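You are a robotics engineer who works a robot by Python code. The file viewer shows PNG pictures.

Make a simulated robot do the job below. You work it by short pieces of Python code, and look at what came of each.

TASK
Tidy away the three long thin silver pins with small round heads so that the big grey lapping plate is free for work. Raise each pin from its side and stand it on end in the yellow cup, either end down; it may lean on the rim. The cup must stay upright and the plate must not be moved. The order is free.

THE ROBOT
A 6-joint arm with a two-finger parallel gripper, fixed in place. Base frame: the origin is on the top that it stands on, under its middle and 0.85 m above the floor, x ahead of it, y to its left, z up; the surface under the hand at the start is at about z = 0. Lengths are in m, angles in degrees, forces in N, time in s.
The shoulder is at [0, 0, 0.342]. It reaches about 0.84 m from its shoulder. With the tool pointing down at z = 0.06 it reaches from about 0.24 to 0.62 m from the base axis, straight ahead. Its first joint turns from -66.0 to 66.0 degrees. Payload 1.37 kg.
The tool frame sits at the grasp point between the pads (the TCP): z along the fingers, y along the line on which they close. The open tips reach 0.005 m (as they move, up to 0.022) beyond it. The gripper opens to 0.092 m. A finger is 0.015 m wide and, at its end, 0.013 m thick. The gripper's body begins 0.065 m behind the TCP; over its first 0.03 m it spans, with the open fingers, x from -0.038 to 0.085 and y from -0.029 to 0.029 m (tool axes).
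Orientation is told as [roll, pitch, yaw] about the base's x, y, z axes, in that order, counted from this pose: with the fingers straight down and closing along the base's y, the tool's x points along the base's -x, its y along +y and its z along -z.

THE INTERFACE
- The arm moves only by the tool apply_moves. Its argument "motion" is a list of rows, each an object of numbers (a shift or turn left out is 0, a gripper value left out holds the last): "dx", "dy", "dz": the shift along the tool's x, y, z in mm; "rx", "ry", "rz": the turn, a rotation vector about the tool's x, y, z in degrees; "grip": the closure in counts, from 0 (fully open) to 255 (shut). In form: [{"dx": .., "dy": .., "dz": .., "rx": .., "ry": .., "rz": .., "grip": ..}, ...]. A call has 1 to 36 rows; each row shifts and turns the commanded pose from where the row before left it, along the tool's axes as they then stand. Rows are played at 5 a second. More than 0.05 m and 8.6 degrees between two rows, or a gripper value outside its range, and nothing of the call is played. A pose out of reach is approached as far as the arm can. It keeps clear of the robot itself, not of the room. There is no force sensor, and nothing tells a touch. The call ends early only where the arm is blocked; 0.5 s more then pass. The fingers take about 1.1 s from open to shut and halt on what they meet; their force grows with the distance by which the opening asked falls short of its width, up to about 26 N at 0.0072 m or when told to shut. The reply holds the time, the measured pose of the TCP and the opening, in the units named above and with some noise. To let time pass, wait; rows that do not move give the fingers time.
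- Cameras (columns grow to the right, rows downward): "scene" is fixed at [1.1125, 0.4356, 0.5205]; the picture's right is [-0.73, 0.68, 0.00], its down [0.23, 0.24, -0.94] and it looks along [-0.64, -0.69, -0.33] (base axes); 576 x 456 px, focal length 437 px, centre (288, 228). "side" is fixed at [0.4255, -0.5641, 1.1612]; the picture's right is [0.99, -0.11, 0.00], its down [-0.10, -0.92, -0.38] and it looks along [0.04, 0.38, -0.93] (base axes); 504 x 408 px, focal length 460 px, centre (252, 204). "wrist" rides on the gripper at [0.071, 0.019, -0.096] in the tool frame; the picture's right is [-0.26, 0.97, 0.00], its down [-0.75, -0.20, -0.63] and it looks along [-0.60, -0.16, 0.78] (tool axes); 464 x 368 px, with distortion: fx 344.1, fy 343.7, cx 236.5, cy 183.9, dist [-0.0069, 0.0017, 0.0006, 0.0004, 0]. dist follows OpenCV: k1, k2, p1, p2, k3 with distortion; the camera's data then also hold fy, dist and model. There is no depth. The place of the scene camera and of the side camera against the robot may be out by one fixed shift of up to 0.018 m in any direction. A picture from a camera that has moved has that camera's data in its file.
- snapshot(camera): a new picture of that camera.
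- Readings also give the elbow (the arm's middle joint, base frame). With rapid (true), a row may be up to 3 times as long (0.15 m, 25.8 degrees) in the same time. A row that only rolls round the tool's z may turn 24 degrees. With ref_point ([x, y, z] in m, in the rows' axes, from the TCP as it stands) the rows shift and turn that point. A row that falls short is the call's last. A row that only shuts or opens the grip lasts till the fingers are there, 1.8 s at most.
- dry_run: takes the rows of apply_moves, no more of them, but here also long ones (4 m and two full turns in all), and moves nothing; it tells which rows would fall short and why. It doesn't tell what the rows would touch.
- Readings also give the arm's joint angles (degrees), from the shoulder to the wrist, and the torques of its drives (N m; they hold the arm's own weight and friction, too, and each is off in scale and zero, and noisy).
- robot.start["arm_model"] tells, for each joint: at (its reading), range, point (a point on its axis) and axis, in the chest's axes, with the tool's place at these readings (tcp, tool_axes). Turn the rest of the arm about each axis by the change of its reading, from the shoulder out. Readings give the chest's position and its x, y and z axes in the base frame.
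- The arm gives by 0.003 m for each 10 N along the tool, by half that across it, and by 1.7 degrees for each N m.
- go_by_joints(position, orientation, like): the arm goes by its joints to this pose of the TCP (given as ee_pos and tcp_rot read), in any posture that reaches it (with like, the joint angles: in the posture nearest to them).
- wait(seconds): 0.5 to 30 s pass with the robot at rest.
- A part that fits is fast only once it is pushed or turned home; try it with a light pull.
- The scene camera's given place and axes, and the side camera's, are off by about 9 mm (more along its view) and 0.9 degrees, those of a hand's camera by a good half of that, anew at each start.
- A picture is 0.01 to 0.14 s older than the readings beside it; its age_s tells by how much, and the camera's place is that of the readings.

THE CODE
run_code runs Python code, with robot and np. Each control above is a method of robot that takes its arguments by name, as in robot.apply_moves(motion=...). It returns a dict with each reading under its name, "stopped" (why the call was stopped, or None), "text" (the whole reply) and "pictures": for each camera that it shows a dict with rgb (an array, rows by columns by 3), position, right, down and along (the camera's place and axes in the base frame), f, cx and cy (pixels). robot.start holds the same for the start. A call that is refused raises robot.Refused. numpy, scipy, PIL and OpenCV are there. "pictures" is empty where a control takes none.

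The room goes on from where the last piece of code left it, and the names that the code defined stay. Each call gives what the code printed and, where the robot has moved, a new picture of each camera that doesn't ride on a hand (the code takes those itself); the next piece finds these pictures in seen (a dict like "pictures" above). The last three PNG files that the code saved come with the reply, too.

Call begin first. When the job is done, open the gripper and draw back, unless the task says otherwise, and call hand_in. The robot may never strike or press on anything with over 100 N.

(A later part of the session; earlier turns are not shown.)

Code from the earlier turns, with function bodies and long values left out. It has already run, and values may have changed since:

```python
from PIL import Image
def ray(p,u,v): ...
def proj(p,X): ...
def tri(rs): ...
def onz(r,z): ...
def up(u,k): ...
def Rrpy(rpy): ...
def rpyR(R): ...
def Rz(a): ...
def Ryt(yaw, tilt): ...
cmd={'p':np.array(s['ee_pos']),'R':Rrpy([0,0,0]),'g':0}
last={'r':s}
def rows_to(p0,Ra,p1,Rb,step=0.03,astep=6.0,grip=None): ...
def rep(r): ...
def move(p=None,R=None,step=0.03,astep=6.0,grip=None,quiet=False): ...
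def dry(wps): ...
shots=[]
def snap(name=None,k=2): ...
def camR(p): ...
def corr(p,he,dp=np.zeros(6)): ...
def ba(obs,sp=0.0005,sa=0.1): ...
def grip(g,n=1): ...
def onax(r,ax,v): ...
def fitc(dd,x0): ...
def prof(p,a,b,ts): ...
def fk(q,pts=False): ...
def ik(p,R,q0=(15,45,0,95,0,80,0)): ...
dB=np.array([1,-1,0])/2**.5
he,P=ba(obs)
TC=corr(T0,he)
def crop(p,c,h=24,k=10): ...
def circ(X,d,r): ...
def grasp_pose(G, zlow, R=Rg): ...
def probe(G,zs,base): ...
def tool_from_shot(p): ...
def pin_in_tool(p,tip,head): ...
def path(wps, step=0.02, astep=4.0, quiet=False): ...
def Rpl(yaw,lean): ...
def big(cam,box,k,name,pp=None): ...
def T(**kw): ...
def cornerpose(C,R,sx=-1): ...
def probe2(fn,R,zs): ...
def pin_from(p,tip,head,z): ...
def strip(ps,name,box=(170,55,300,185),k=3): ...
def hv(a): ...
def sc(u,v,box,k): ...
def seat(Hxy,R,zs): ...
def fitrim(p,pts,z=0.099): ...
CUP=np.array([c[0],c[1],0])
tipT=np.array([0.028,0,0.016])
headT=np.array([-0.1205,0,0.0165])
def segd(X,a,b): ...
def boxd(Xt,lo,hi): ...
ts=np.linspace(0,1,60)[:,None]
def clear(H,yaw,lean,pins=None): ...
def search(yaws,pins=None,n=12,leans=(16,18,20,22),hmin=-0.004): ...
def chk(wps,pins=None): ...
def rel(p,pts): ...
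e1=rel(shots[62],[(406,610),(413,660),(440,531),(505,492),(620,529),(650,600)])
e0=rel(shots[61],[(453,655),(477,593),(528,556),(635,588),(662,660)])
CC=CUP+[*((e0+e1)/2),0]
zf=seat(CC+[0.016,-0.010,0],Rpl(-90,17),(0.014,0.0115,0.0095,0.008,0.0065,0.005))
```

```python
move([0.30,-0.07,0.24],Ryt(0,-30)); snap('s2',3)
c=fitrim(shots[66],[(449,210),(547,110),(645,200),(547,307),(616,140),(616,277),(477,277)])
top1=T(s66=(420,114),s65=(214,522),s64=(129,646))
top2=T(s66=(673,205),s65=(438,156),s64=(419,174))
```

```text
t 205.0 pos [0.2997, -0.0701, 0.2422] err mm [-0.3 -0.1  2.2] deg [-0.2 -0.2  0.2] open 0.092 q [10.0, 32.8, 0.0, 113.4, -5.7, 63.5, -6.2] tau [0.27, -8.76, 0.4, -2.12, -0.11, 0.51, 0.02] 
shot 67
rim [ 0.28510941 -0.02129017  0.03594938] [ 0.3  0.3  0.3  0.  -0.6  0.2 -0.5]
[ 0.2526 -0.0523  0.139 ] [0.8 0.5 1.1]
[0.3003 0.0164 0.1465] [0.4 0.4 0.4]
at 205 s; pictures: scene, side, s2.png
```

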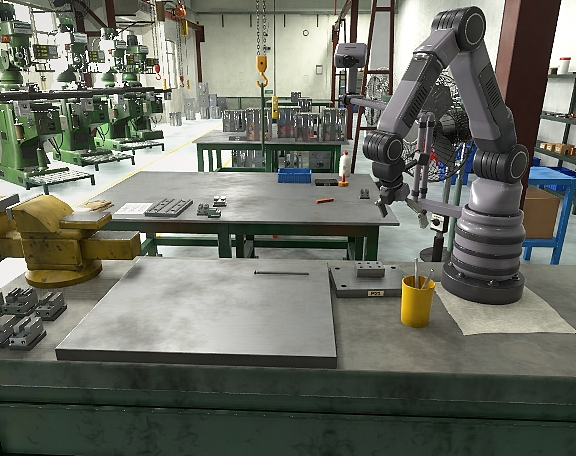

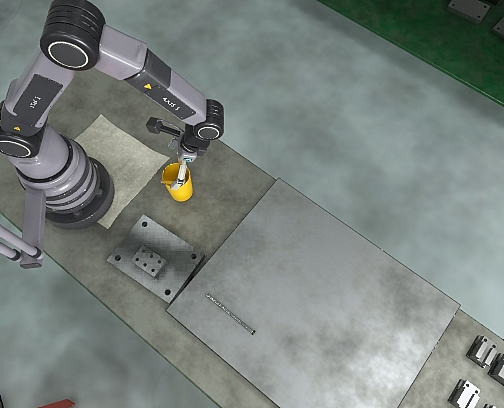

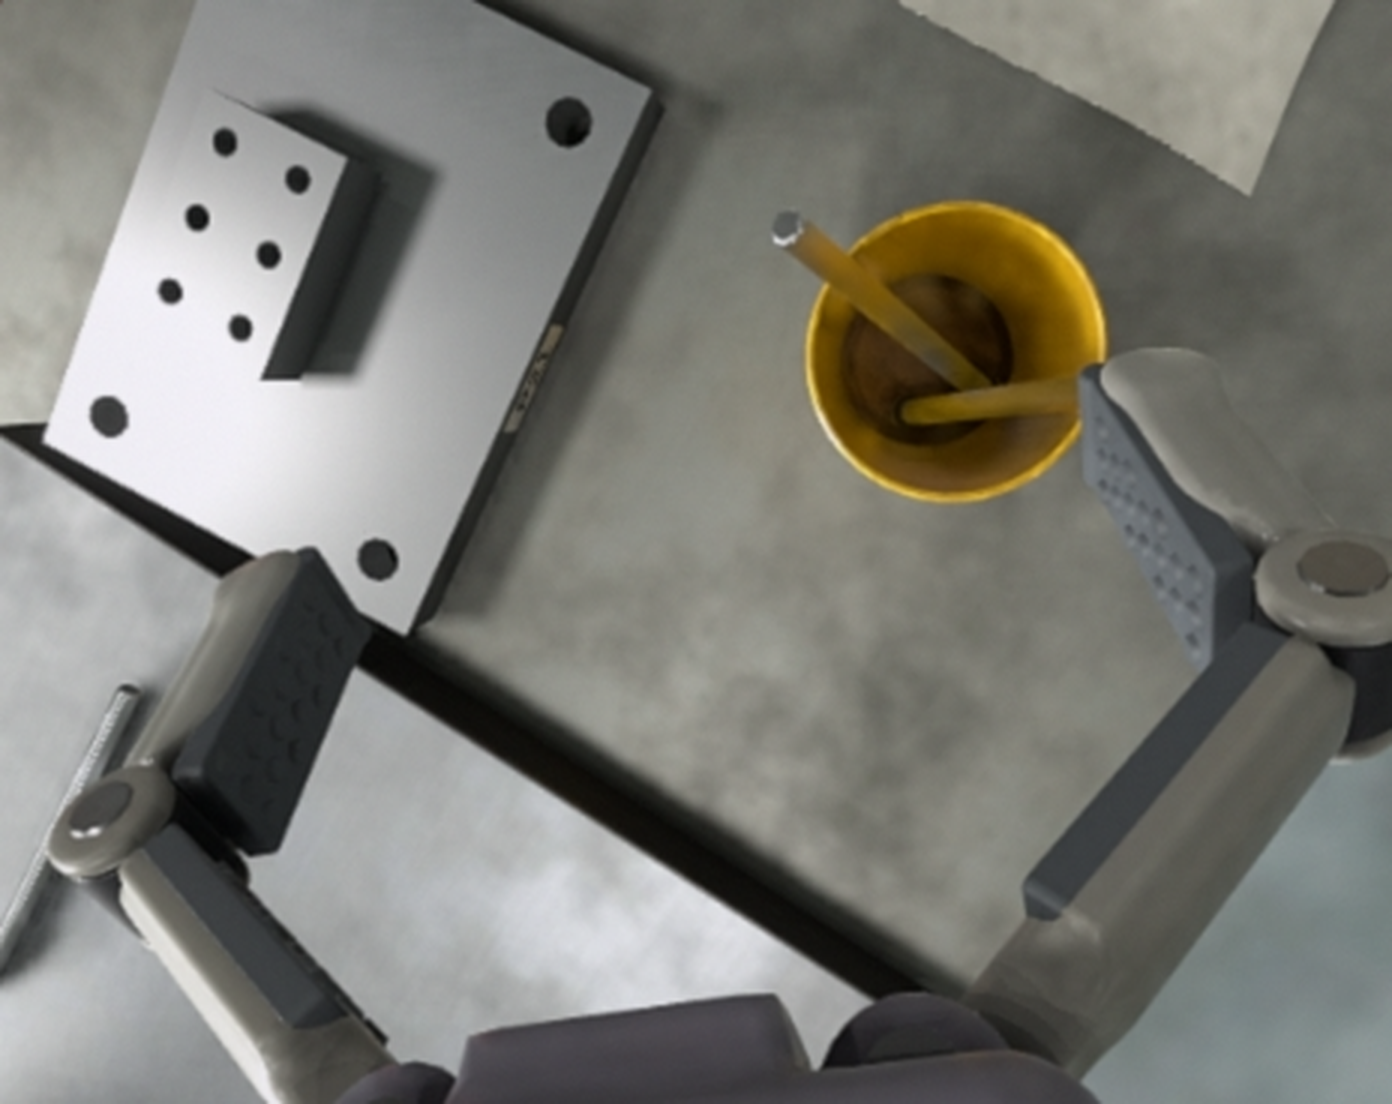

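```python
c2=fitrim(shots[67],[(806/1.5,350/1.5),(957/1.5,200/1.5),(1108/1.5,340/1.5),(955/1.5,503/1.5),(1063/1.5,245/1.5),(850/1.5,460/1.5)])
CUP=np.array([*((c[:2]+c2[:2])/2),0])
b2=onz(ray(corr(shots[67],he),up(910,3),up(412,3)),0.012);b2b=onz(ray(corr(shots[66],he),up(545,2),up(269,2)),0.012)
b1=onz(ray(corr(shots[67],he),up(985,3),up(392,3)),0.012)
print(CUP,b1-CUP,b2-CUP,b2b-CUP,top1-CUP,top2-CUP)
def ext(b,t): return b+(b-t)*(0.004/(t[2]-b[2]))
inpins=[(ext(b1,top1)-CUP,top1-CUP),(ext((b2+b2b)/2,top2)-CUP,top2-CUP)]
def Rgen(w,yaw):
    w=w/np.linalg.norm(w);z=-hv(yaw);z=z-w*(z@w);z/=np.linalg.norm(z);return np.stack([w,np.cross(z,w),z],1)
Yp=np.vstack([a+(b-a)*ts for a,b in inpins])
def clearR(H,R):
    t=H-R@headT;X=H+(t+R@tipT-H)*ts
    cp=min(segd(X,a,b).min() for a,b in inpins)-0.012
    m=X[:,2]<0.101
    cw=((0.0275+0.006*X[m,2]/0.099)-np.linalg.norm(X[m,:2],axis=1)).min()-0.006 if m.any() else 1
    Yt=(Yp-t)@R
    cf_=min(boxd(Yt,np.array([-.008,-.023,-.008]),np.array([.008,.023,.022])).min(),boxd(Yt,np.array([-.012,-.031,-.07]),np.array([.012,.031,-.003])).min())-0.006
    return cp,cw,cf_
out=[]
for ha in range(-180,180,10):
  for hr in (0.014,0.0165,0.019):
    H=hv(ha)*hr+[0,0,0.008]
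    if min(segd(H[None],a,b)[0] for a,b in inpins)<0.014: continue
    for be in range(-180,180,10):
        w=hv(be)*0.0245+[0,0,0.099]-H;lean=np.degrees(np.arctan2(np.hypot(*w[:2]),w[2]))
        if lean<7: continue
        for yaw in range(-90,91,15):
            R=Rgen(w,yaw)
            if R[2,2]>-0.08: continue
            cp,cw,cf_=clearR(H,R)
            if cp<0.0005: break
            out.append((min(cp,cf_*0.6,0.0035),lean,ha,hr,be,yaw,cp,cw,cf_,np.degrees(np.arcsin(-R[2,2]))))
out.sort(reverse=True)
for o in out[:25]: print(np.round(o[0]*1000,1),'lean %.0f head az %d r %.4f rim az %d yaw %d'%o[1:6],np.round(np.array(o[6:9])*1000,1),'slope %.0f'%o[9])
```

```text
rim [ 0.28549573 -0.02113699  0.03569529] [ 0.   0.5  0.1  0.3 -0.6 -0.4]
[ 0.28530257 -0.02121358  0.        ] [0.0140929  0.01596211 0.012     ] [ 0.01499183 -0.00859564  0.012     ] [ 0.01495737 -0.00762382  0.012     ] [-0.03268739 -0.03111157  0.13899633] [0.01498295 0.03757534 0.14650296]
3.5 lean 19 head az -100 r 0.0190 rim az -10 yaw -90 [ 4.7  2.5 16.8] slope 8
3.5 lean 19 head az -110 r 0.0190 rim az -20 yaw -90 [ 4.7  2.5 17.3] slope 5
3.5 lean 17 head az -90 r 0.0190 rim az -10 yaw -75 [ 3.7  2.8 18.7] slope 5
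3.5 lean 17 head az -90 r 0.0190 rim az -10 yaw -90 [ 3.7  2.9 16.8] slope 9
3.5 lean 17 head az -100 r 0.0190 rim az -20 yaw -90 [ 6.   2.8 16.9] slope 6
3.5 lean 16 head az 110 r 0.0190 rim az -180 yaw 90 [4.2 2.8 7. ] slope 11
3.5 lean 16 head az 100 r 0.0190 rim az 170 yaw 90 [4.4 2.8 6.9] slope 9
3.5 lean 16 head az -90 r 0.0190 rim az -20 yaw -90 [ 4.6  2.7 16.4] slope 6
3.5 lean 14 head az 120 r 0.0190 rim az -180 yaw 90 [4.5 2.8 6.2] slope 10
3.5 lean 14 head az 110 r 0.0190 rim az 170 yaw 90 [5.6 2.7 6.2] slope 8
3.5 lean 13 head az 120 r 0.0165 rim az -180 yaw 90 [3.8 3.  6.4] slope 9
3.5 lean 13 head az 110 r 0.0165 rim az 170 yaw 90 [4.5 3.  6.3] slope 7
3.5 lean 12 head az 120 r 0.0140 rim az 170 yaw 90 [4.2 2.9 6. ] slope 5
3.5 lean 12 head az 130 r 0.0165 rim az -180 yaw 90 [4.  3.  5.8] slope 8
3.5 lean 17 head az 100 r 0.0190 rim az -180 yaw 90 [3.5 2.9 6.9] slope 11
3.5 lean 13 head az 110 r 0.0140 rim az 170 yaw 90 [3.5 3.  6.4] slope 5
3.4 lean 12 head az 120 r 0.0165 rim az 170 yaw 90 [5.3 2.9 5.7] slope 6
3.4 lean 15 head az 110 r 0.0165 rim az -180 yaw 90 [3.4 2.8 7.1] slope 9
3.4 lean 20 head az -110 r 0.0190 rim az -10 yaw -90 [ 3.4  2.7 16.9] slope 8
3.4 lean 10 head az 140 r 0.0140 rim az -180 yaw 90 [3.4 2.9 5.7] slope 6
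3.4 lean 15 head az 100 r 0.0165 rim az 170 yaw 90 [3.4 2.7 6.9] slope 7
3.3 lean 12 head az 120 r 0.0190 rim az 170 yaw 90 [6.3 2.9 5.5] slope 7
3.3 lean 18 head az -100 r 0.0165 rim az -10 yaw -90 [ 3.3  2.9 17.3] slope 7
3.3 lean 12 head az 130 r 0.0140 rim az -180 yaw 90 [3.3 3.  6.1] slope 7
3.3 lean 12 head az 130 r 0.0190 rim az -180 yaw 90 [4.7 3.  5.5] slope 9
at 205 s; pictures: none, as the robot has not moved
```

```python
Hf=np.array([-0.003,-0.0178,0.008]);wf=hv(-10)*0.0245+[0,0,0.099]-Hf
R3=Rgen(wf,-90)
W3=[np.array([0.009,-0.012,0.135]),np.array([0.009,-0.014,0.085]),np.array([0.005,-0.0165,0.055]),np.array([0.0,-0.0178,0.028]),Hf]
for a,b in zip(W3[:-1],W3[1:]):
    print(np.round(np.min([clearR(a*(1-f)+b*f,R3) for f in np.linspace(0,1,12)],0)*1000,1),ik(CUP+a-R3@headT,R3,(34,55,0,115,50,80,0)))
print(ik(CUP+Hf-R3@headT,R3,(34,55,0,115,50,80,0)))
Rg=Ryt(-45,0);G=P['At']+dB*0.03
move([0.36,-0.22,0.22],Ryt(-30,-10),quiet=True)
move(grasp_pose(G,0.07,Rg),Rg); grip(190); snap('t0')
```

```text
[ 9.1  9.7 52.4] (array([ 34.,  52.,   0., 113.,  53.,  92.,  29.]), np.float64(0.0))
[ 4.8  6.6 32.4] (array([ 34.,  59.,   0., 110.,  53.,  89.,  25.]), np.float64(0.0))
[ 5.   4.9 23.7] (array([ 35.,  64.,   0., 108.,  53.,  87.,  23.]), np.float64(0.0))
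[ 4.2  2.8 17. ] (array([ 35.,  68.,   0., 107.,  52.,  86.,  21.]), np.float64(0.0))
(array([ 35.,  71.,   0., 105.,  52.,  85.,  20.]), np.float64(0.0))
t 208.3 pos [0.3561, -0.3423, 0.0942] err mm [-2.1 -0.6  2.5] deg [-0.3 -0.3  0.1] open 0.092 q [43.7, 57.2, 0.0, 90.7, -0.1, 31.7, 1.2] tau [-0.17, -13.06, 0.49, -2.19, -0.03, 0.0, 0.04] 
t 209.7 pos [0.3561, -0.3423, 0.0942] err mm [-2.1 -0.6  2.5] deg [-0.4 -0.3  0.2] open 0.0232 q [43.7, 57.2, 0.0, 90.7, -0.1, 31.7, 1.2] tau [0.09, -12.66, 0.27, -2.44, 0.03, 0.05, 0.03] 
shot 68
at 210 s; pictures: scene, side, t0.png
```

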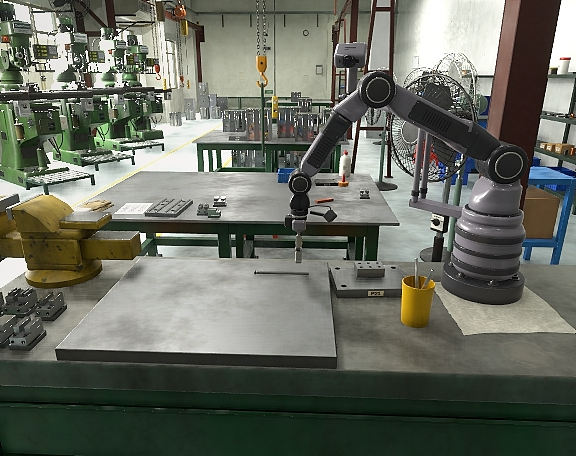

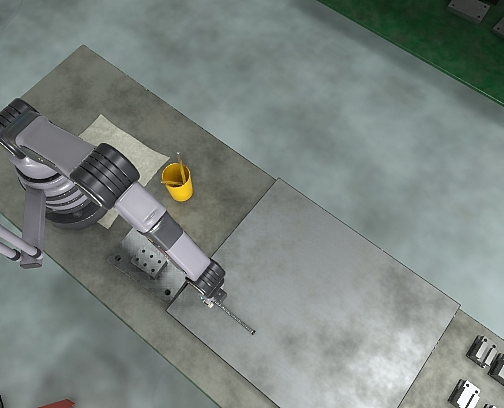

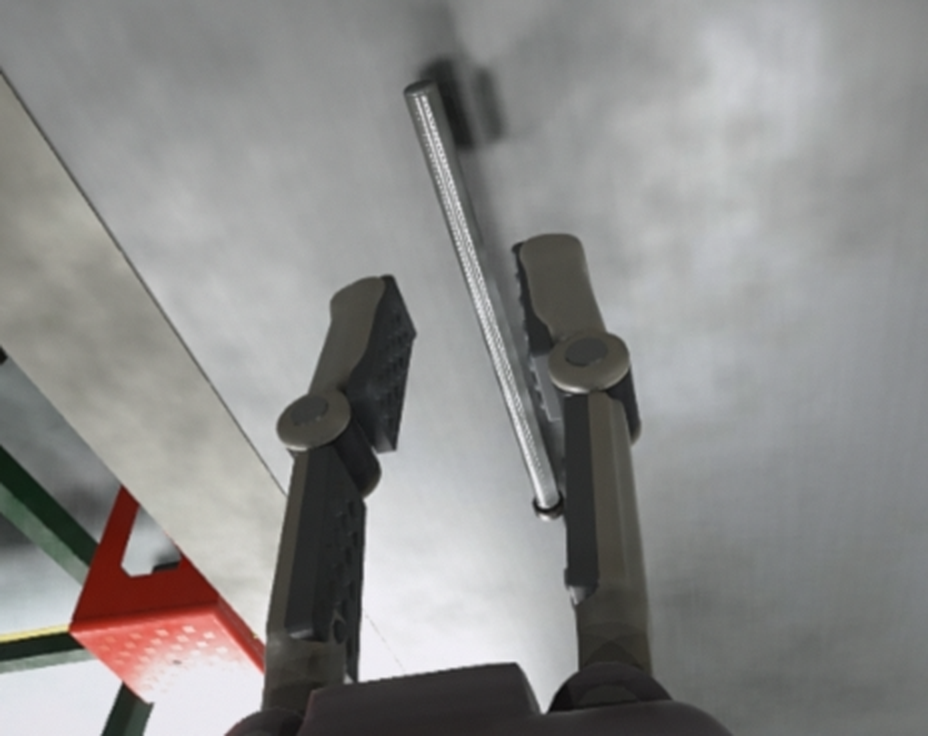

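```python
Et,Eh,dE,yE=pin_from(shots[68],(420,89),(548,508),0.0335)
G=Et+dE*0.03;Rg=Ryt(yE,0)
move(grasp_pose(G,0.040,Rg),Rg,step=0.01)
zt_=probe2(lambda z:grasp_pose(G,z,Rg),Rg,(0.034,0.031,0.030,0.029,0.028,0.027,0.026,0.025))
assert zt_ is not None and zt_<0.0285
move(grasp_pose(G,zt_+0.0017,Rg),Rg,step=0.003)
grip(255); rep(robot.wait(seconds=0.5)); p0=snap('t1')
print(pin_in_tool(p0,Et,Eh))
move(cmd['p']+[0,0,0.01],step=0.004);ps=[p0,snap()]
strip(ps,'st')
```

```text
[ 0.33577861 -0.32272006  0.0335    ] [ 0.4397519  -0.42811509  0.0335    ] 0.14804916726713377 -45.38906703313718
t 210.8 pos [0.3563, -0.3446, 0.0639] err mm [-0.5 -0.5  2.2] deg [-0.3 -0.1  0.1] open 0.0232 q [44.0, 61.2, 0.0, 89.3, -0.1, 29.1, 1.4] tau [0.19, -13.33, 0.25, -2.2, 0.02, -0.07, 0.01] 
t 211.7 pos [0.3561, -0.3452, 0.0573] err mm [-0.7 -1.1  1.6] deg [-0.4 -0.2  0.1] open 0.0232 q [44.1, 62.0, 0.0, 88.9, -0.1, 28.6, 1.4] tau [0.05, -12.71, 0.16, -2.35, 0.01, -0.02, 0.01] 
t 212.3 pos [0.3559, -0.345, 0.0541] err mm [-0.9 -0.9  1.4] deg [-0.4 -0.2  0.1] open 0.0232 q [44.1, 62.4, 0.0, 88.8, -0.1, 28.4, 1.4] tau [0.25, -12.99, 0.34, -2.32, -0.02, -0.06, 0.03] 
t 212.7 pos [0.3577, -0.3448, 0.0549] err mm [ 0.9 -0.7  3.2] deg [-0.4 -0.2  0.1] open 0.0232 q [44.1, 62.5, 0.0, 88.7, -0.2, 28.3, 1.4] tau [0.11, -12.69, 0.16, -2.4, 0.02, -0.05, 0.0] 
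t 213.2 pos [0.3576, -0.3453, 0.0531] err mm [ 0.8 -1.2  2.4] deg [-0.4 -0.2  0.1] open 0.0232 q [44.1, 62.7, 0.0, 88.6, -0.2, 28.2, 1.4] tau [-0.1, -12.68, 0.48, -2.2, 0.0, -0.04, 0.0] 
t 213.7 pos [0.3563, -0.345, 0.0518] err mm [-0.5 -0.9  2.1] deg [-0.4 -0.2  0.1] open 0.0232 q [44.1, 62.8, 0.0, 88.6, -0.2, 28.1, 1.4] tau [-0.03, -12.91, 0.42, -2.51, 0.03, -0.01, 0.02] 
t 214.2 pos [0.3564, -0.345, 0.0508] err mm [-0.4 -0.9  2.1] deg [-0.4 -0.2  0.1] open 0.0232 q [44.1, 63.0, 0.0, 88.5, -0.2, 28.1, 1.4] tau [0.22, -12.68, 0.43, -2.31, 0.02, -0.04, 0.03] 
t 214.8 pos [0.3567, -0.3455, 0.05] err mm [-0.1 -1.4  2.3] deg [-0.3 -0.1  0.1] open 0.0232 q [44.1, 63.1, 0.0, 88.5, -0.1, 28.0, 1.4] tau [0.2, -13.18, 0.64, -2.15, 0.1, -0.03, 0.0] 
t 215.3 pos [0.3568, -0.3456, 0.05] err mm [-0.  -1.5  3.3] deg [-0.4 -0.2  0.1] open 0.0232 q [44.1, 63.1, 0.0, 88.4, -0.1, 28.0, 1.4] tau [0.26, -11.09, 0.48, -2.24, 0.1, -0.15, -0.04] 
touch at 0.025
t 215.8 pos [0.3564, -0.3448, 0.0491] err mm [-0.4 -0.7  0.7] deg [-0.3 -0.3  0.1] open 0.0232 q [44.1, 63.0, 0.0, 88.5, -0.1, 28.1, 1.4] tau [0.02, -13.24, 0.33, -1.98, -0.06, 0.03, 0.05] 
t 216.8 pos [0.3564, -0.3447, 0.049] err mm [-0.4 -0.6  0.6] deg [-0.4 -0.2  0.1] open 0.0113 q [44.1, 63.0, 0.0, 88.5, -0.1, 28.1, 1.4] tau [0.03, -13.02, 0.4, -1.99, 0.01, -0.11, 0.02] 
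t 217.3 pos [0.3564, -0.3447, 0.0491] err mm [-0.4 -0.6  0.7] deg [-0.4 -0.2  0.1] open 0.0113 q [44.1, 63.0, 0.0, 88.5, -0.1, 28.1, 1.4] tau [0.06, -12.98, 0.19, -2.17, 0.01, 0.18, 0.01] 
shot 69
(array([0.02879961, 0.00145791, 0.01669314]), array([-0.12224605,  0.00121121,  0.01769334]))
t 218.2 pos [0.3556, -0.344, 0.0599] err mm [-1.2  0.1  1.5] deg [-0.3 -0.1  0.1] open 0.0113 q [44.1, 61.6, 0.0, 89.3, -0.1, 28.7, 1.4] tau [-0.05, -13.11, 0.06, -2.36, 0.03, 0.02, 0.01] 
shot 70
at 218 s; pictures: scene, side, t1.png, st.png
```

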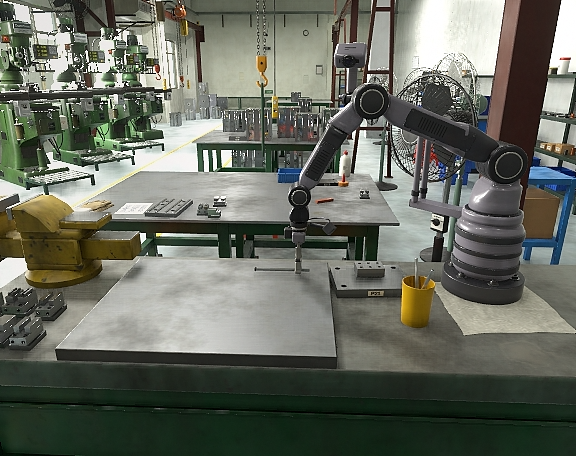

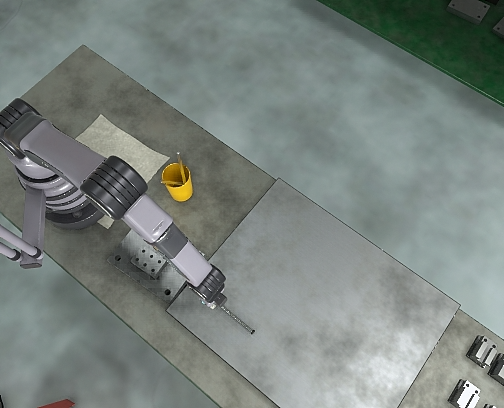

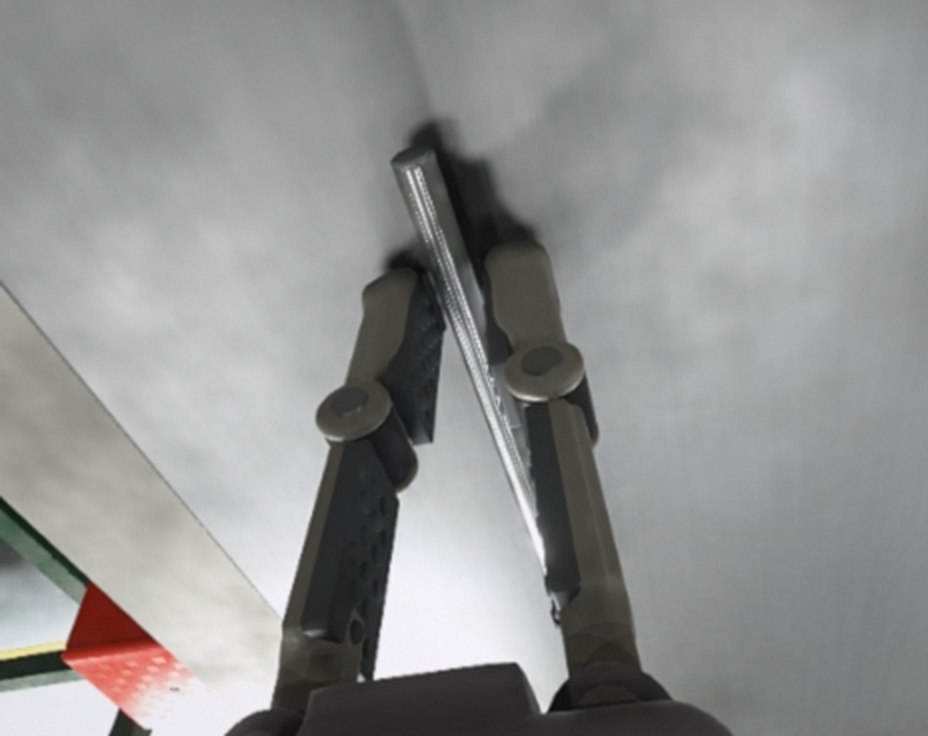

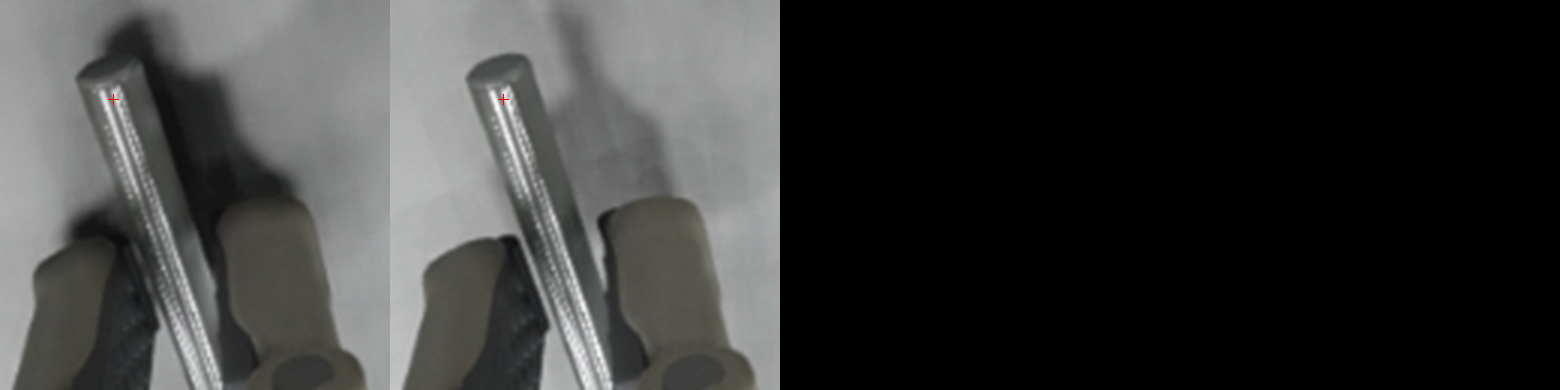

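```python
X=onax(ray(TC,up(413,2),up(158,2)),2,0.0165);print(X)
tipT=np.array([X[0],0,0.0165]);headT=np.array([X[0]-0.149,0,0.0165])
ps=[p0]
path([([0.46,-0.33,0.045],Rpl(-50,85))],step=0.008,astep=2.5); ps.append(snap())
path([([0.43,-0.25,0.045],Rpl(-60,50))],step=0.008,astep=2.5); ps.append(snap())
path([([0.38,-0.16,0.045],Rpl(-78,22))],step=0.008,astep=2.5); ps.append(snap())
assert last['r']['opening']>0.008
path([([0.355,-0.09,0.135],Rpl(-88,17))],step=0.008,astep=2.5); ps.append(snap())
strip(ps,'st')
```

```text
[0.03087714 0.00048269 0.0165    ]
t 221.5 pos [0.3843, -0.2424, 0.0741] err mm [-1.  -1.4  2.4] deg [-0.4 -0.1  0.1] open 0.0113 q [32.7, 57.7, 0.0, 96.6, 2.4, 30.1, 15.1] tau [0.12, -12.27, 0.23, -1.95, 0.09, -0.01, -0.02] 
shot 71
t 224.9 pos [0.39, -0.1803, 0.1353] err mm [-0.1  0.5  1.7] deg [-0.2 -0.   0.3] open 0.0113 q [32.5, 62.5, 0.0, 77.6, 17.5, 77.1, 17.7] tau [-0.29, -13.67, 0.45, -2.05, 0.22, 0.46, -0.01] 
shot 72
t 228.1 pos [0.3742, -0.1308, 0.1623] err mm [0.2 0.9 1.6] deg [-0.4 -0.  -0.2] open 0.0113 q [36.8, 66.0, 0.0, 82.5, 37.5, 92.3, 20.2] tau [-0.2, -13.47, 0.49, -1.74, 0.32, 0.76, 0.04] 
shot 73
t 231.6 pos [0.3532, -0.072, 0.255] err mm [-1.1 -0.7  2.2] deg [-0.4 -0.3  0.2] open 0.0113 q [35.4, 49.4, 0.0, 104.8, 49.2, 89.1, 19.9] tau [-0.15, -10.62, 0.21, -1.77, 0.32, 0.89, 0.06] 
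shot 74
at 232 s; pictures: scene, side, st.png
```

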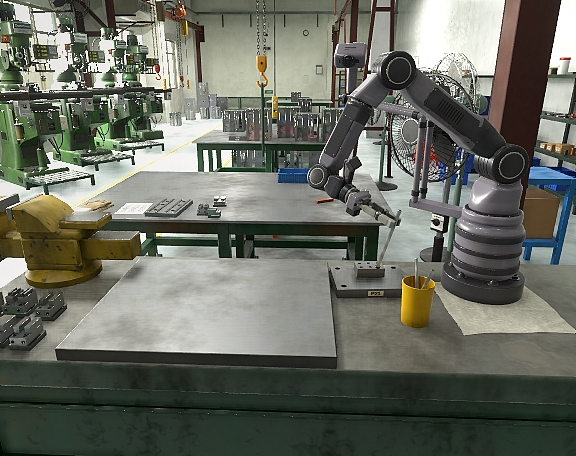

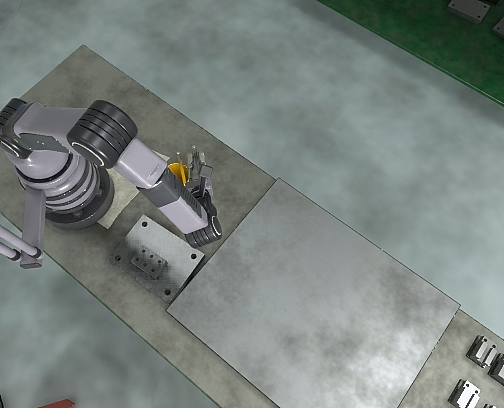

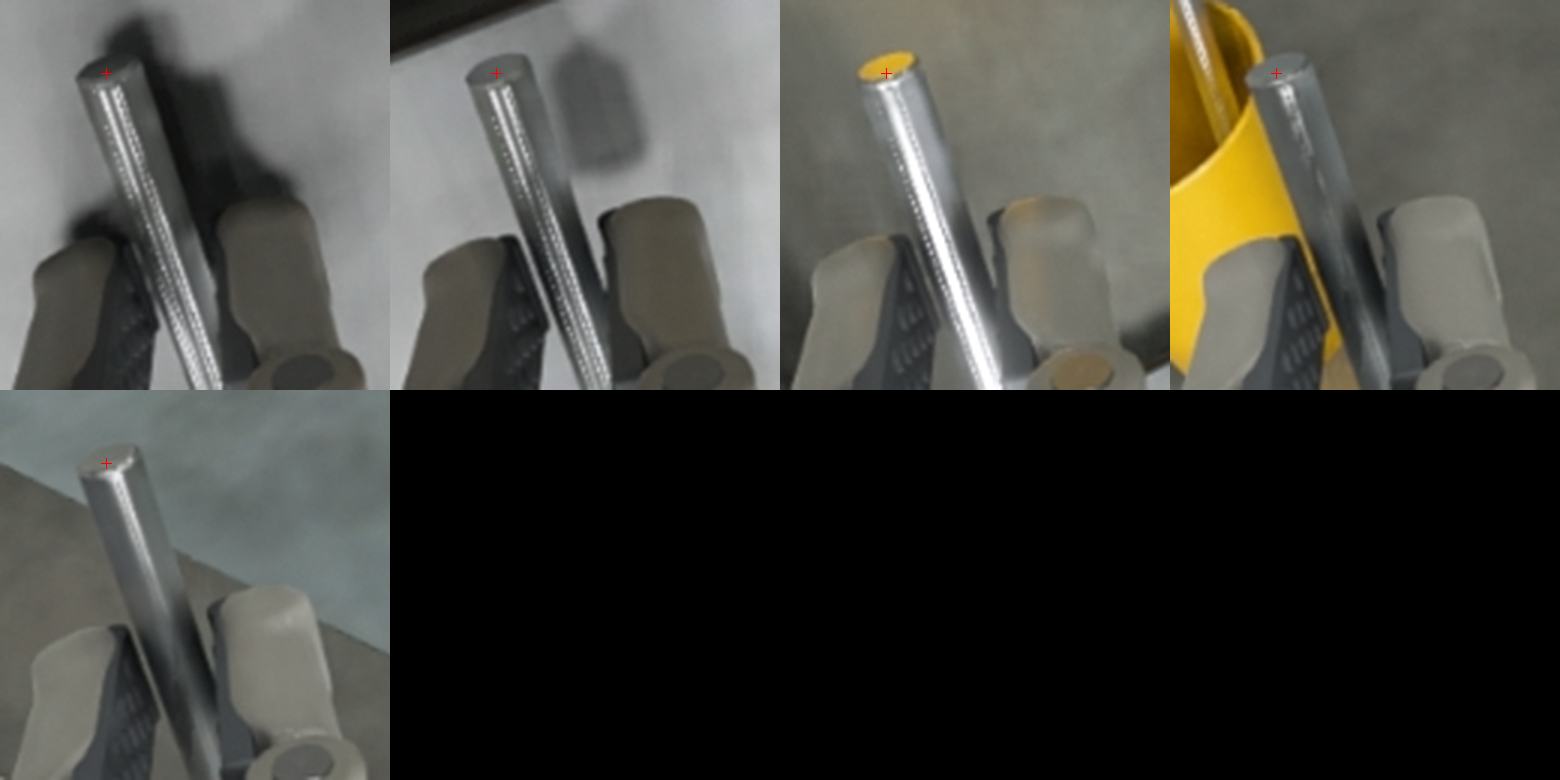

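```python
path([(CUP+W3[0],R3)],step=0.006,astep=2); snap('u0')
assert last['r']['opening']>0.008
path([(CUP+W3[1],R3)],step=0.006,astep=2); snap('u1')
big('scene',(350,200,470,340),6,'sc');
```

```text
t 234.7 pos [0.3279, -0.0334, 0.249] err mm [-0.5 -0.5 -0.3] deg [-0.4  0.   0.3] open 0.0113 q [33.7, 51.5, 0.0, 113.0, 53.0, 91.1, 29.1] tau [0.11, -10.26, 0.41, -0.88, 0.2, 0.92, 0.01] 
shot 75
t 236.9 pos [0.3291, -0.0355, 0.2006] err mm [ 0.7 -0.6  1.3] deg [-0.4 -0.1  0.4] open 0.0113 q [34.0, 59.3, 0.0, 110.0, 52.7, 88.3, 25.2] tau [-0.12, -11.14, 0.26, -0.18, 0.24, 0.84, -0.02] 
shot 76
at 237 s; pictures: scene, side, u0.png, u1.png, sc.png
```

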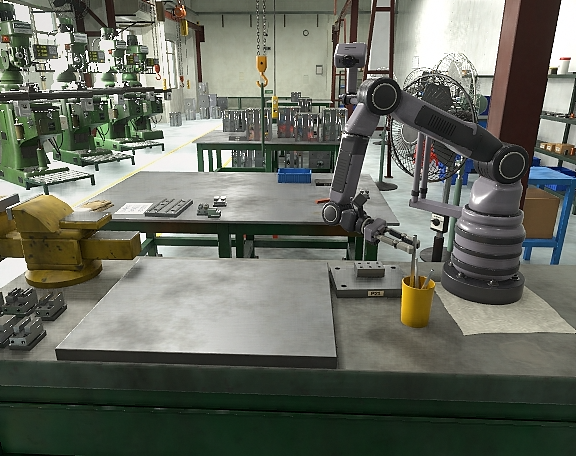

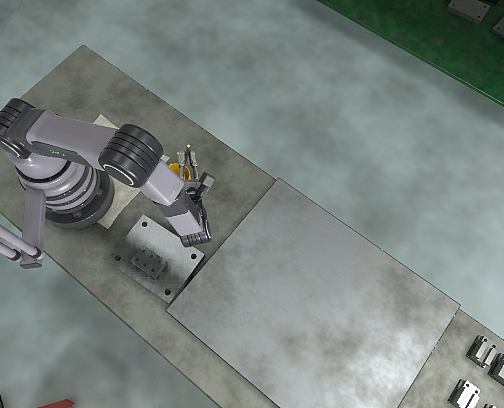

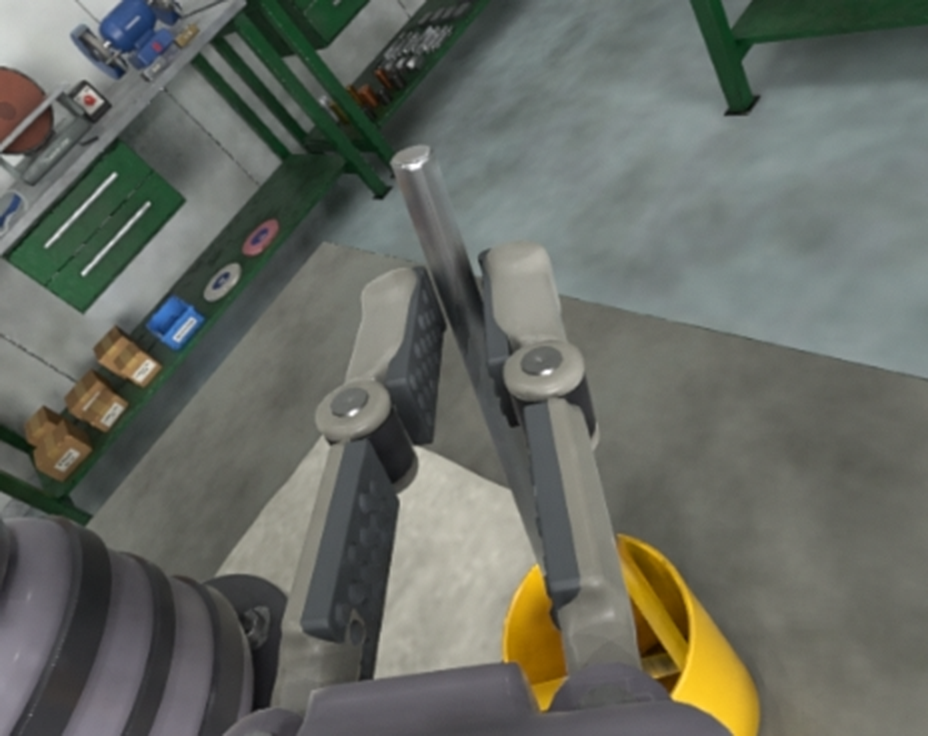

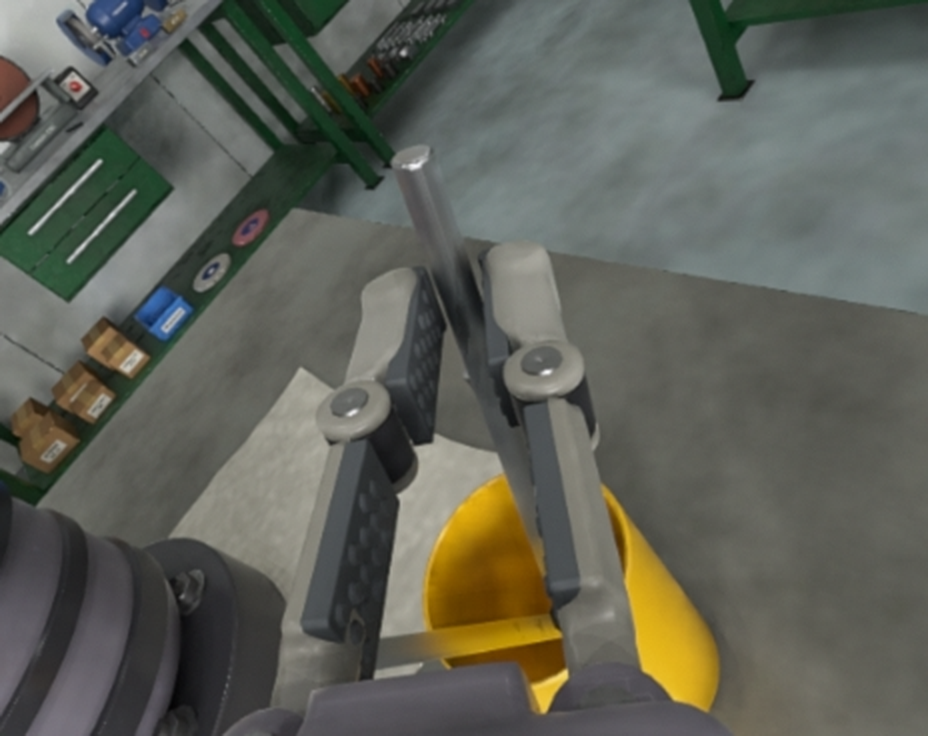

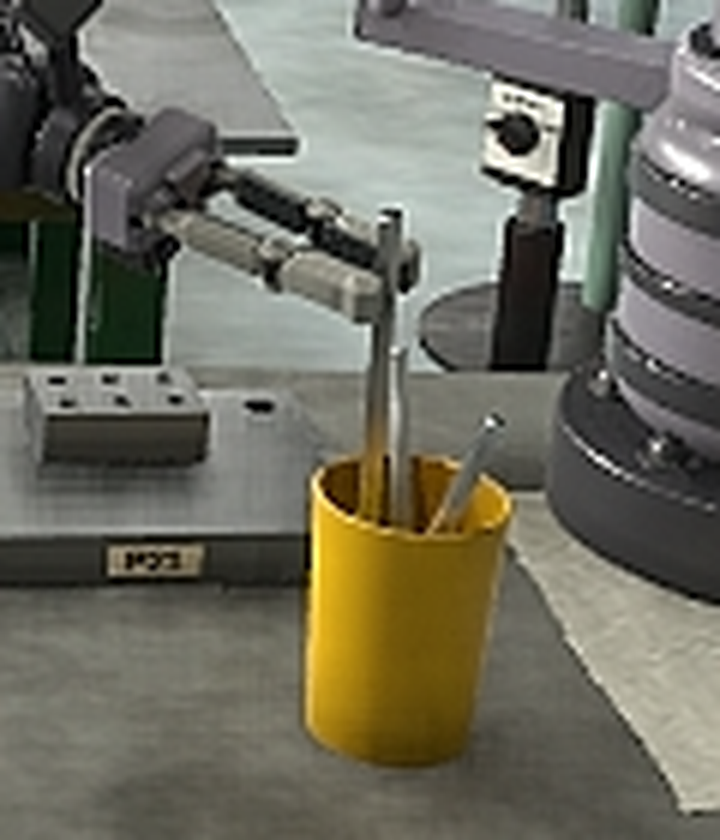

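```python
e1=rel(shots[76],[(423,595),(447,520),(503,474),(603,486),(628,550),(545,682)])
e0=rel(shots[75],[(501,650),(515,592),(538,563),(620,533),(668,562),(693,625),(672,692)])
print(e0,e1)
e=np.clip((e0+e1)/2,-0.002,0.002);CC=CUP+[*e,0]
for Hh in (W3[2],(W3[2]+W3[3])/2,W3[3],np.array([-0.002,-0.0175,0.017])):
    r=path([(CC+Hh,R3)],step=0.005,astep=2)
    if r['joint torques'][5]<0.6: print('contact?');break
snap('u2');big('scene',(350,220,470,340),6,'sc');
```

```text
rim [ 0.28555463 -0.02091438  0.03537454] [-0.   0.3 -0.5  0.3 -0.1 -0. ]
head rel [ 0.0085605  -0.01645622] 0.08521065401141319 wanted [ 0.009 -0.014  0.085]
rim [ 0.28556518 -0.0191967   0.03538106] [ 0.7 -0.1 -0.9  0.5  0.1  0.3 -0.6]
head rel [ 0.00758332 -0.01338512] 0.1349385052111058 wanted [ 0.009 -0.012  0.135]
[0.00141668 0.00138512] [0.0004395  0.00245622]
t 238.5 pos [0.3242, -0.0368, 0.1703] err mm [-1.1 -1.4  1. ] deg [-0.4 -0.1  0.4] open 0.0113 q [34.4, 63.8, 0.0, 108.2, 52.5, 86.6, 23.0] tau [0.04, -11.47, 0.52, -0.4, 0.14, 0.9, -0.01] 
t 239.4 pos [0.3215, -0.0376, 0.1572] err mm [-1.3 -1.5  1.4] deg [-0.4 -0.1  0.2] open 0.0113 q [34.7, 65.9, 0.0, 107.7, 52.2, 85.7, 21.7] tau [0.38, -11.71, 0.43, -0.09, 0.05, 0.87, -0.03] 
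t 240.3 pos [0.3209, -0.039, 0.1433] err mm [ 0.6 -2.3  1. ] deg [-0.4 -0.1  0.3] open 0.0113 q [35.0, 68.0, 0.0, 106.6, 51.9, 85.2, 21.0] tau [0.09, -11.73, 0.37, 0.06, 0.08, 0.87, -0.02] 
t 241.4 pos [0.3171, -0.038, 0.1317] err mm [-1.2 -1.6  0.4] deg [-0.4 -0.1  0.3] open 0.0113 q [35.1, 69.6, 0.0, 106.0, 52.0, 84.5, 20.1] tau [-0.31, -11.33, 0.28, -0.32, 0.17, 0.92, -0.02] 
shot 77
at 241 s; pictures: scene, side, u2.png, sc.png
```

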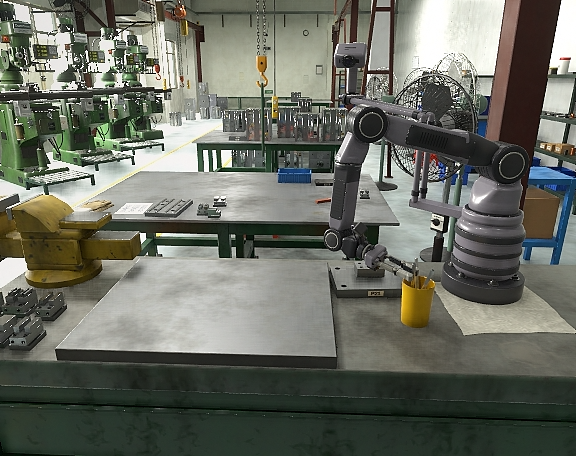

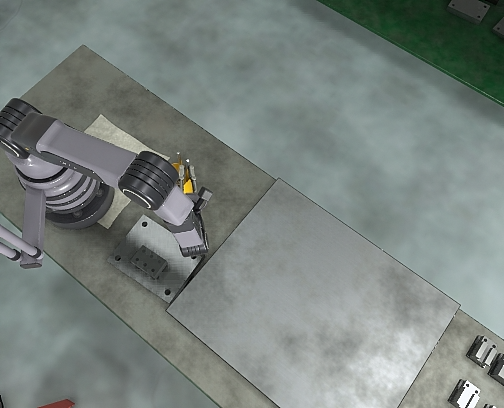

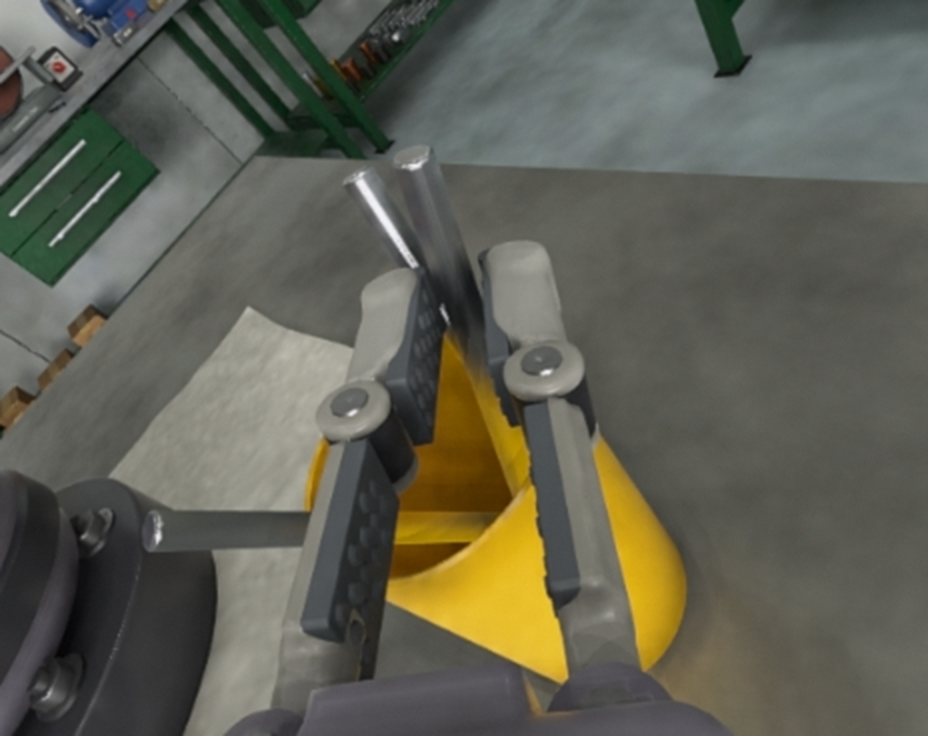

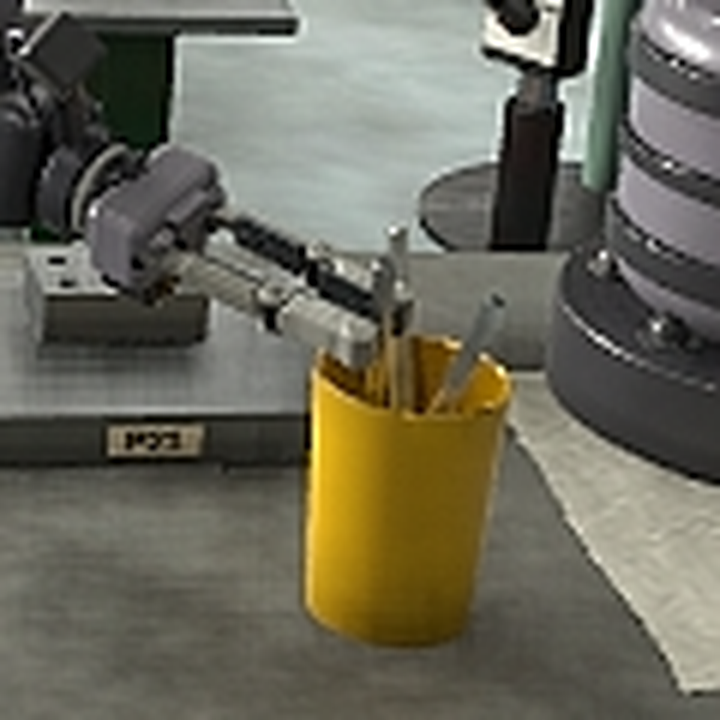

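```python
Hs=np.array([-0.0025,-0.0175,0])
zf=seat(CC+Hs,R3,(0.014,0.0115,0.0095,0.008,0.0065,0.005,0.0035))
assert zf is not None
path([(CC+Hs+[0,0,zf+0.0018],R3)],step=0.003,astep=1)
grip(208);rep(robot.wait(seconds=1.0));snap('u3');big('scene',(350,220,470,340),6,'sc');
```

```text
t 241.9 pos [0.3148, -0.0374, 0.129] err mm [-3.  -1.   0.7] deg [-0.4 -0.1  0.2] open 0.0113 q [35.2, 70.1, 0.0, 105.8, 51.9, 84.4, 19.9] tau [-0.11, -11.4, 0.26, -0.13, 0.05, 0.89, 0.02] 
t 242.4 pos [0.3175, -0.0374, 0.1269] err mm [-0.3 -1.   1.1] deg [-0.4 -0.2  0.2] open 0.0113 q [35.2, 70.5, 0.0, 105.5, 51.9, 84.3, 19.8] tau [0.1, -11.47, 0.37, -0.07, 0.06, 0.91, 0.0] 
t 242.9 pos [0.3158, -0.0381, 0.1249] err mm [-2.  -1.7  1.1] deg [-0.4 -0.2  0.2] open 0.0113 q [35.2, 70.8, 0.0, 105.3, 51.9, 84.2, 19.7] tau [0.0, -11.53, 0.47, -0.06, 0.1, 0.87, 0.01] 
t 243.3 pos [0.3171, -0.0383, 0.124] err mm [-0.7 -1.9  1.7] deg [-0.4 -0.2  0.2] open 0.0113 q [35.2, 71.0, 0.0, 105.2, 51.9, 84.2, 19.7] tau [0.22, -11.33, 0.24, -0.16, 0.1, 0.92, -0.02] 
t 243.9 pos [0.3169, -0.0381, 0.1213] err mm [-0.9 -1.7  0.5] deg [-0.4 -0.2  0.2] open 0.0113 q [35.2, 71.3, 0.0, 104.9, 51.9, 84.1, 19.6] tau [0.22, -11.3, 0.18, -0.12, 0.09, 0.93, -0.01] 
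t 244.4 pos [0.317, -0.0381, 0.1209] err mm [-0.8 -1.7  1.6] deg [-0.3 -0.1  0.3] open 0.0113 q [35.2, 71.4, 0.0, 104.8, 51.9, 84.2, 19.7] tau [0.08, -10.36, 0.3, -0.38, -0.07, 0.4, 0.01] 
floor at 0.005
t 244.8 pos [0.3171, -0.0381, 0.1217] err mm [-0.7 -1.7  0.6] deg [-0.4 -0.1  0.4] open 0.0113 q [35.2, 71.2, 0.0, 105.0, 51.9, 84.1, 19.7] tau [0.04, -11.67, 0.35, 0.43, 0.06, 0.89, 0.0] 
t 245.5 pos [0.317, -0.0381, 0.1217] err mm [-0.8 -1.7  0.6] deg [-0.4 -0.1  0.4] open 0.0172 q [35.2, 71.2, 0.0, 105.0, 51.9, 84.2, 19.7] tau [-0.03, -11.52, 0.25, 0.07, 0.06, 0.83, 0.03] 
t 246.5 pos [0.317, -0.0381, 0.1217] err mm [-0.8 -1.7  0.6] deg [-0.4 -0.1  0.4] open 0.0172 q [35.2, 71.2, 0.0, 105.0, 51.9, 84.2, 19.7] tau [-0.03, -11.39, 0.28, -0.21, 0.05, 0.81, 0.05] 
shot 78
at 246 s; pictures: scene, side, u3.png, sc.png
```

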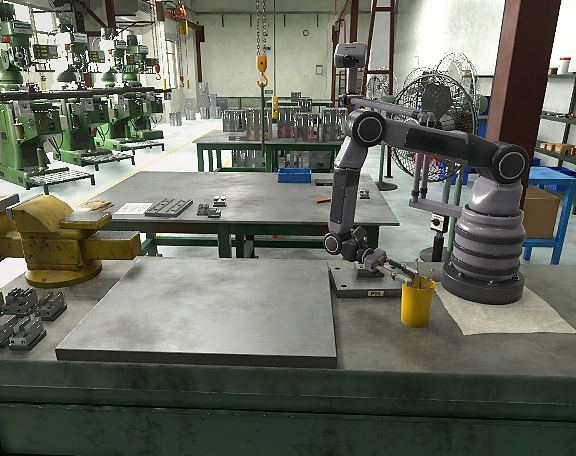

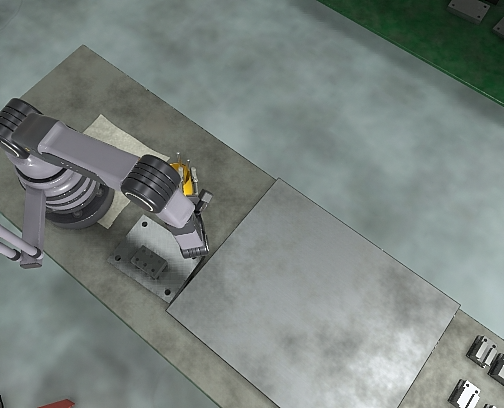

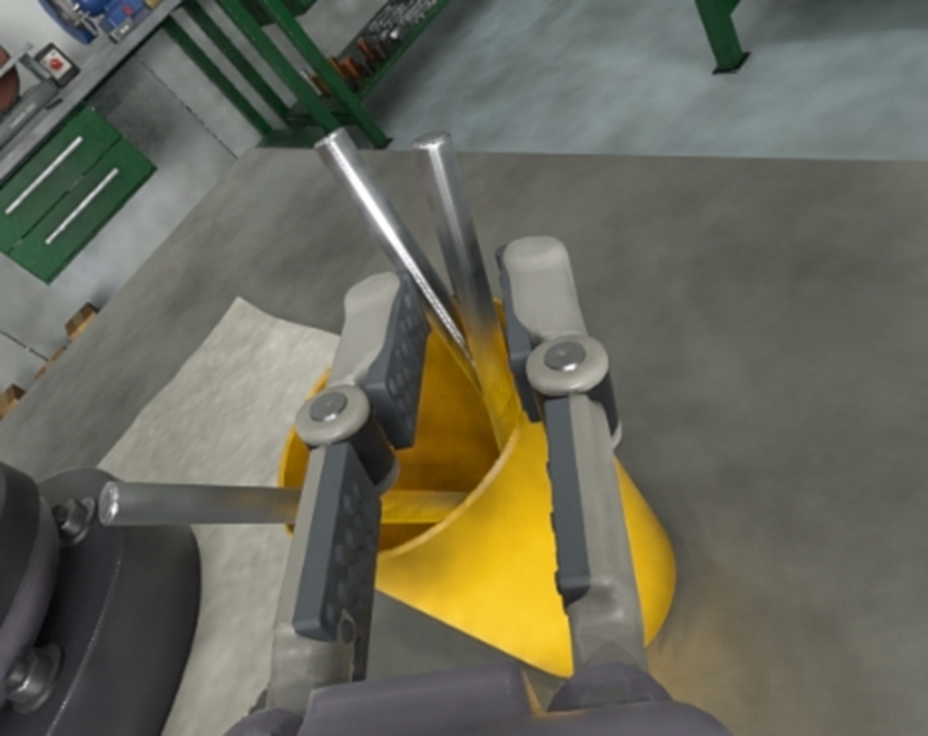

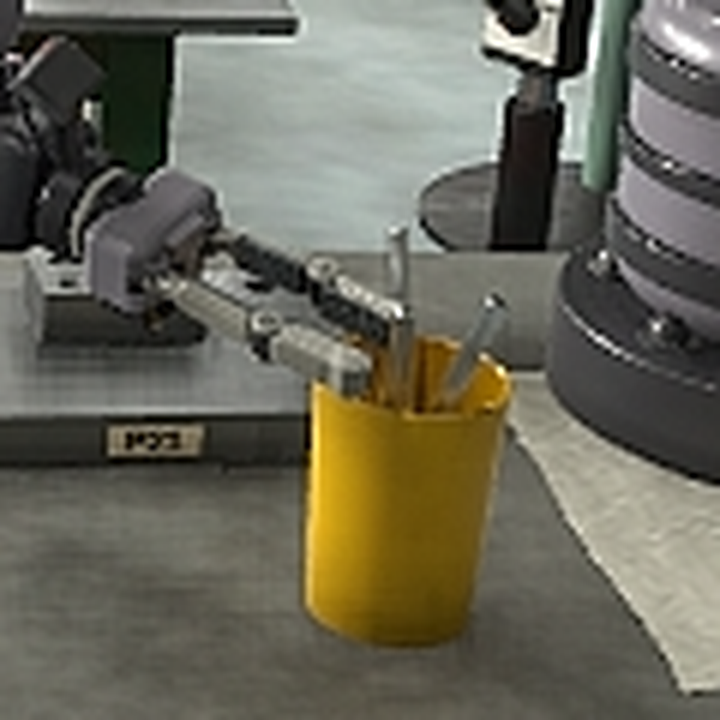

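```python
move(cmd['p']-cmd['R'][:,2]*0.025+[0,0,0.008],step=0.005); snap('v0')
move(cmd['p']+[0.01,-0.015,0.10],step=0.015,quiet=True)
move([0.33,-0.04,0.25],Ryt(0,-35)); grip(0); pa=snap()
rep(robot.wait(seconds=15)); pb=snap()
bx=(180,20,380,220)
Image.fromarray(np.hstack([big('wrist',bx,4,None,pa),big('wrist',bx,4,None,pb)])).save('v1.png')
big('scene',(350,220,470,340),6,'sc');
```

```text
t 247.9 pos [0.3188, -0.0611, 0.1343] err mm [-0.   0.1  1.8] deg [-0.4 -0.1  0.3] open 0.0172 q [37.9, 69.9, 0.0, 102.7, 49.0, 86.6, 22.2] tau [0.02, -11.51, 0.1, -0.23, 0.07, 0.87, 0.04] 
shot 79
t 253.8 pos [0.3297, -0.0396, 0.2503] err mm [-0.3  0.4  0.3] deg [-0.2 -0.1 -0.1] open 0.0172 q [5.0, 37.1, 0.0, 103.7, -3.3, 74.0, -3.1] tau [0.03, -10.23, 0.26, -2.23, 0.07, 0.54, 0.06] 
t 255.1 pos [0.3297, -0.0394, 0.2504] err mm [-0.3  0.6  0.4] deg [-0.3 -0.1 -0.1] open 0.0922 q [5.0, 37.1, 0.0, 103.7, -3.3, 74.0, -3.0] tau [0.02, -9.85, 0.29, -2.17, 0.01, 0.46, 0.03] 
shot 80
t 270.1 pos [0.3297, -0.0394, 0.2504] err mm [-0.3  0.6  0.4] deg [-0.3 -0.1 -0.1] open 0.0922 q [5.0, 37.1, 0.0, 103.7, -3.3, 74.0, -3.0] tau [0.14, -10.02, 0.33, -2.33, 0.0, 0.48, 0.02] 
shot 81
at 270 s; pictures: scene, side, v0.png, v1.png, sc.png
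```

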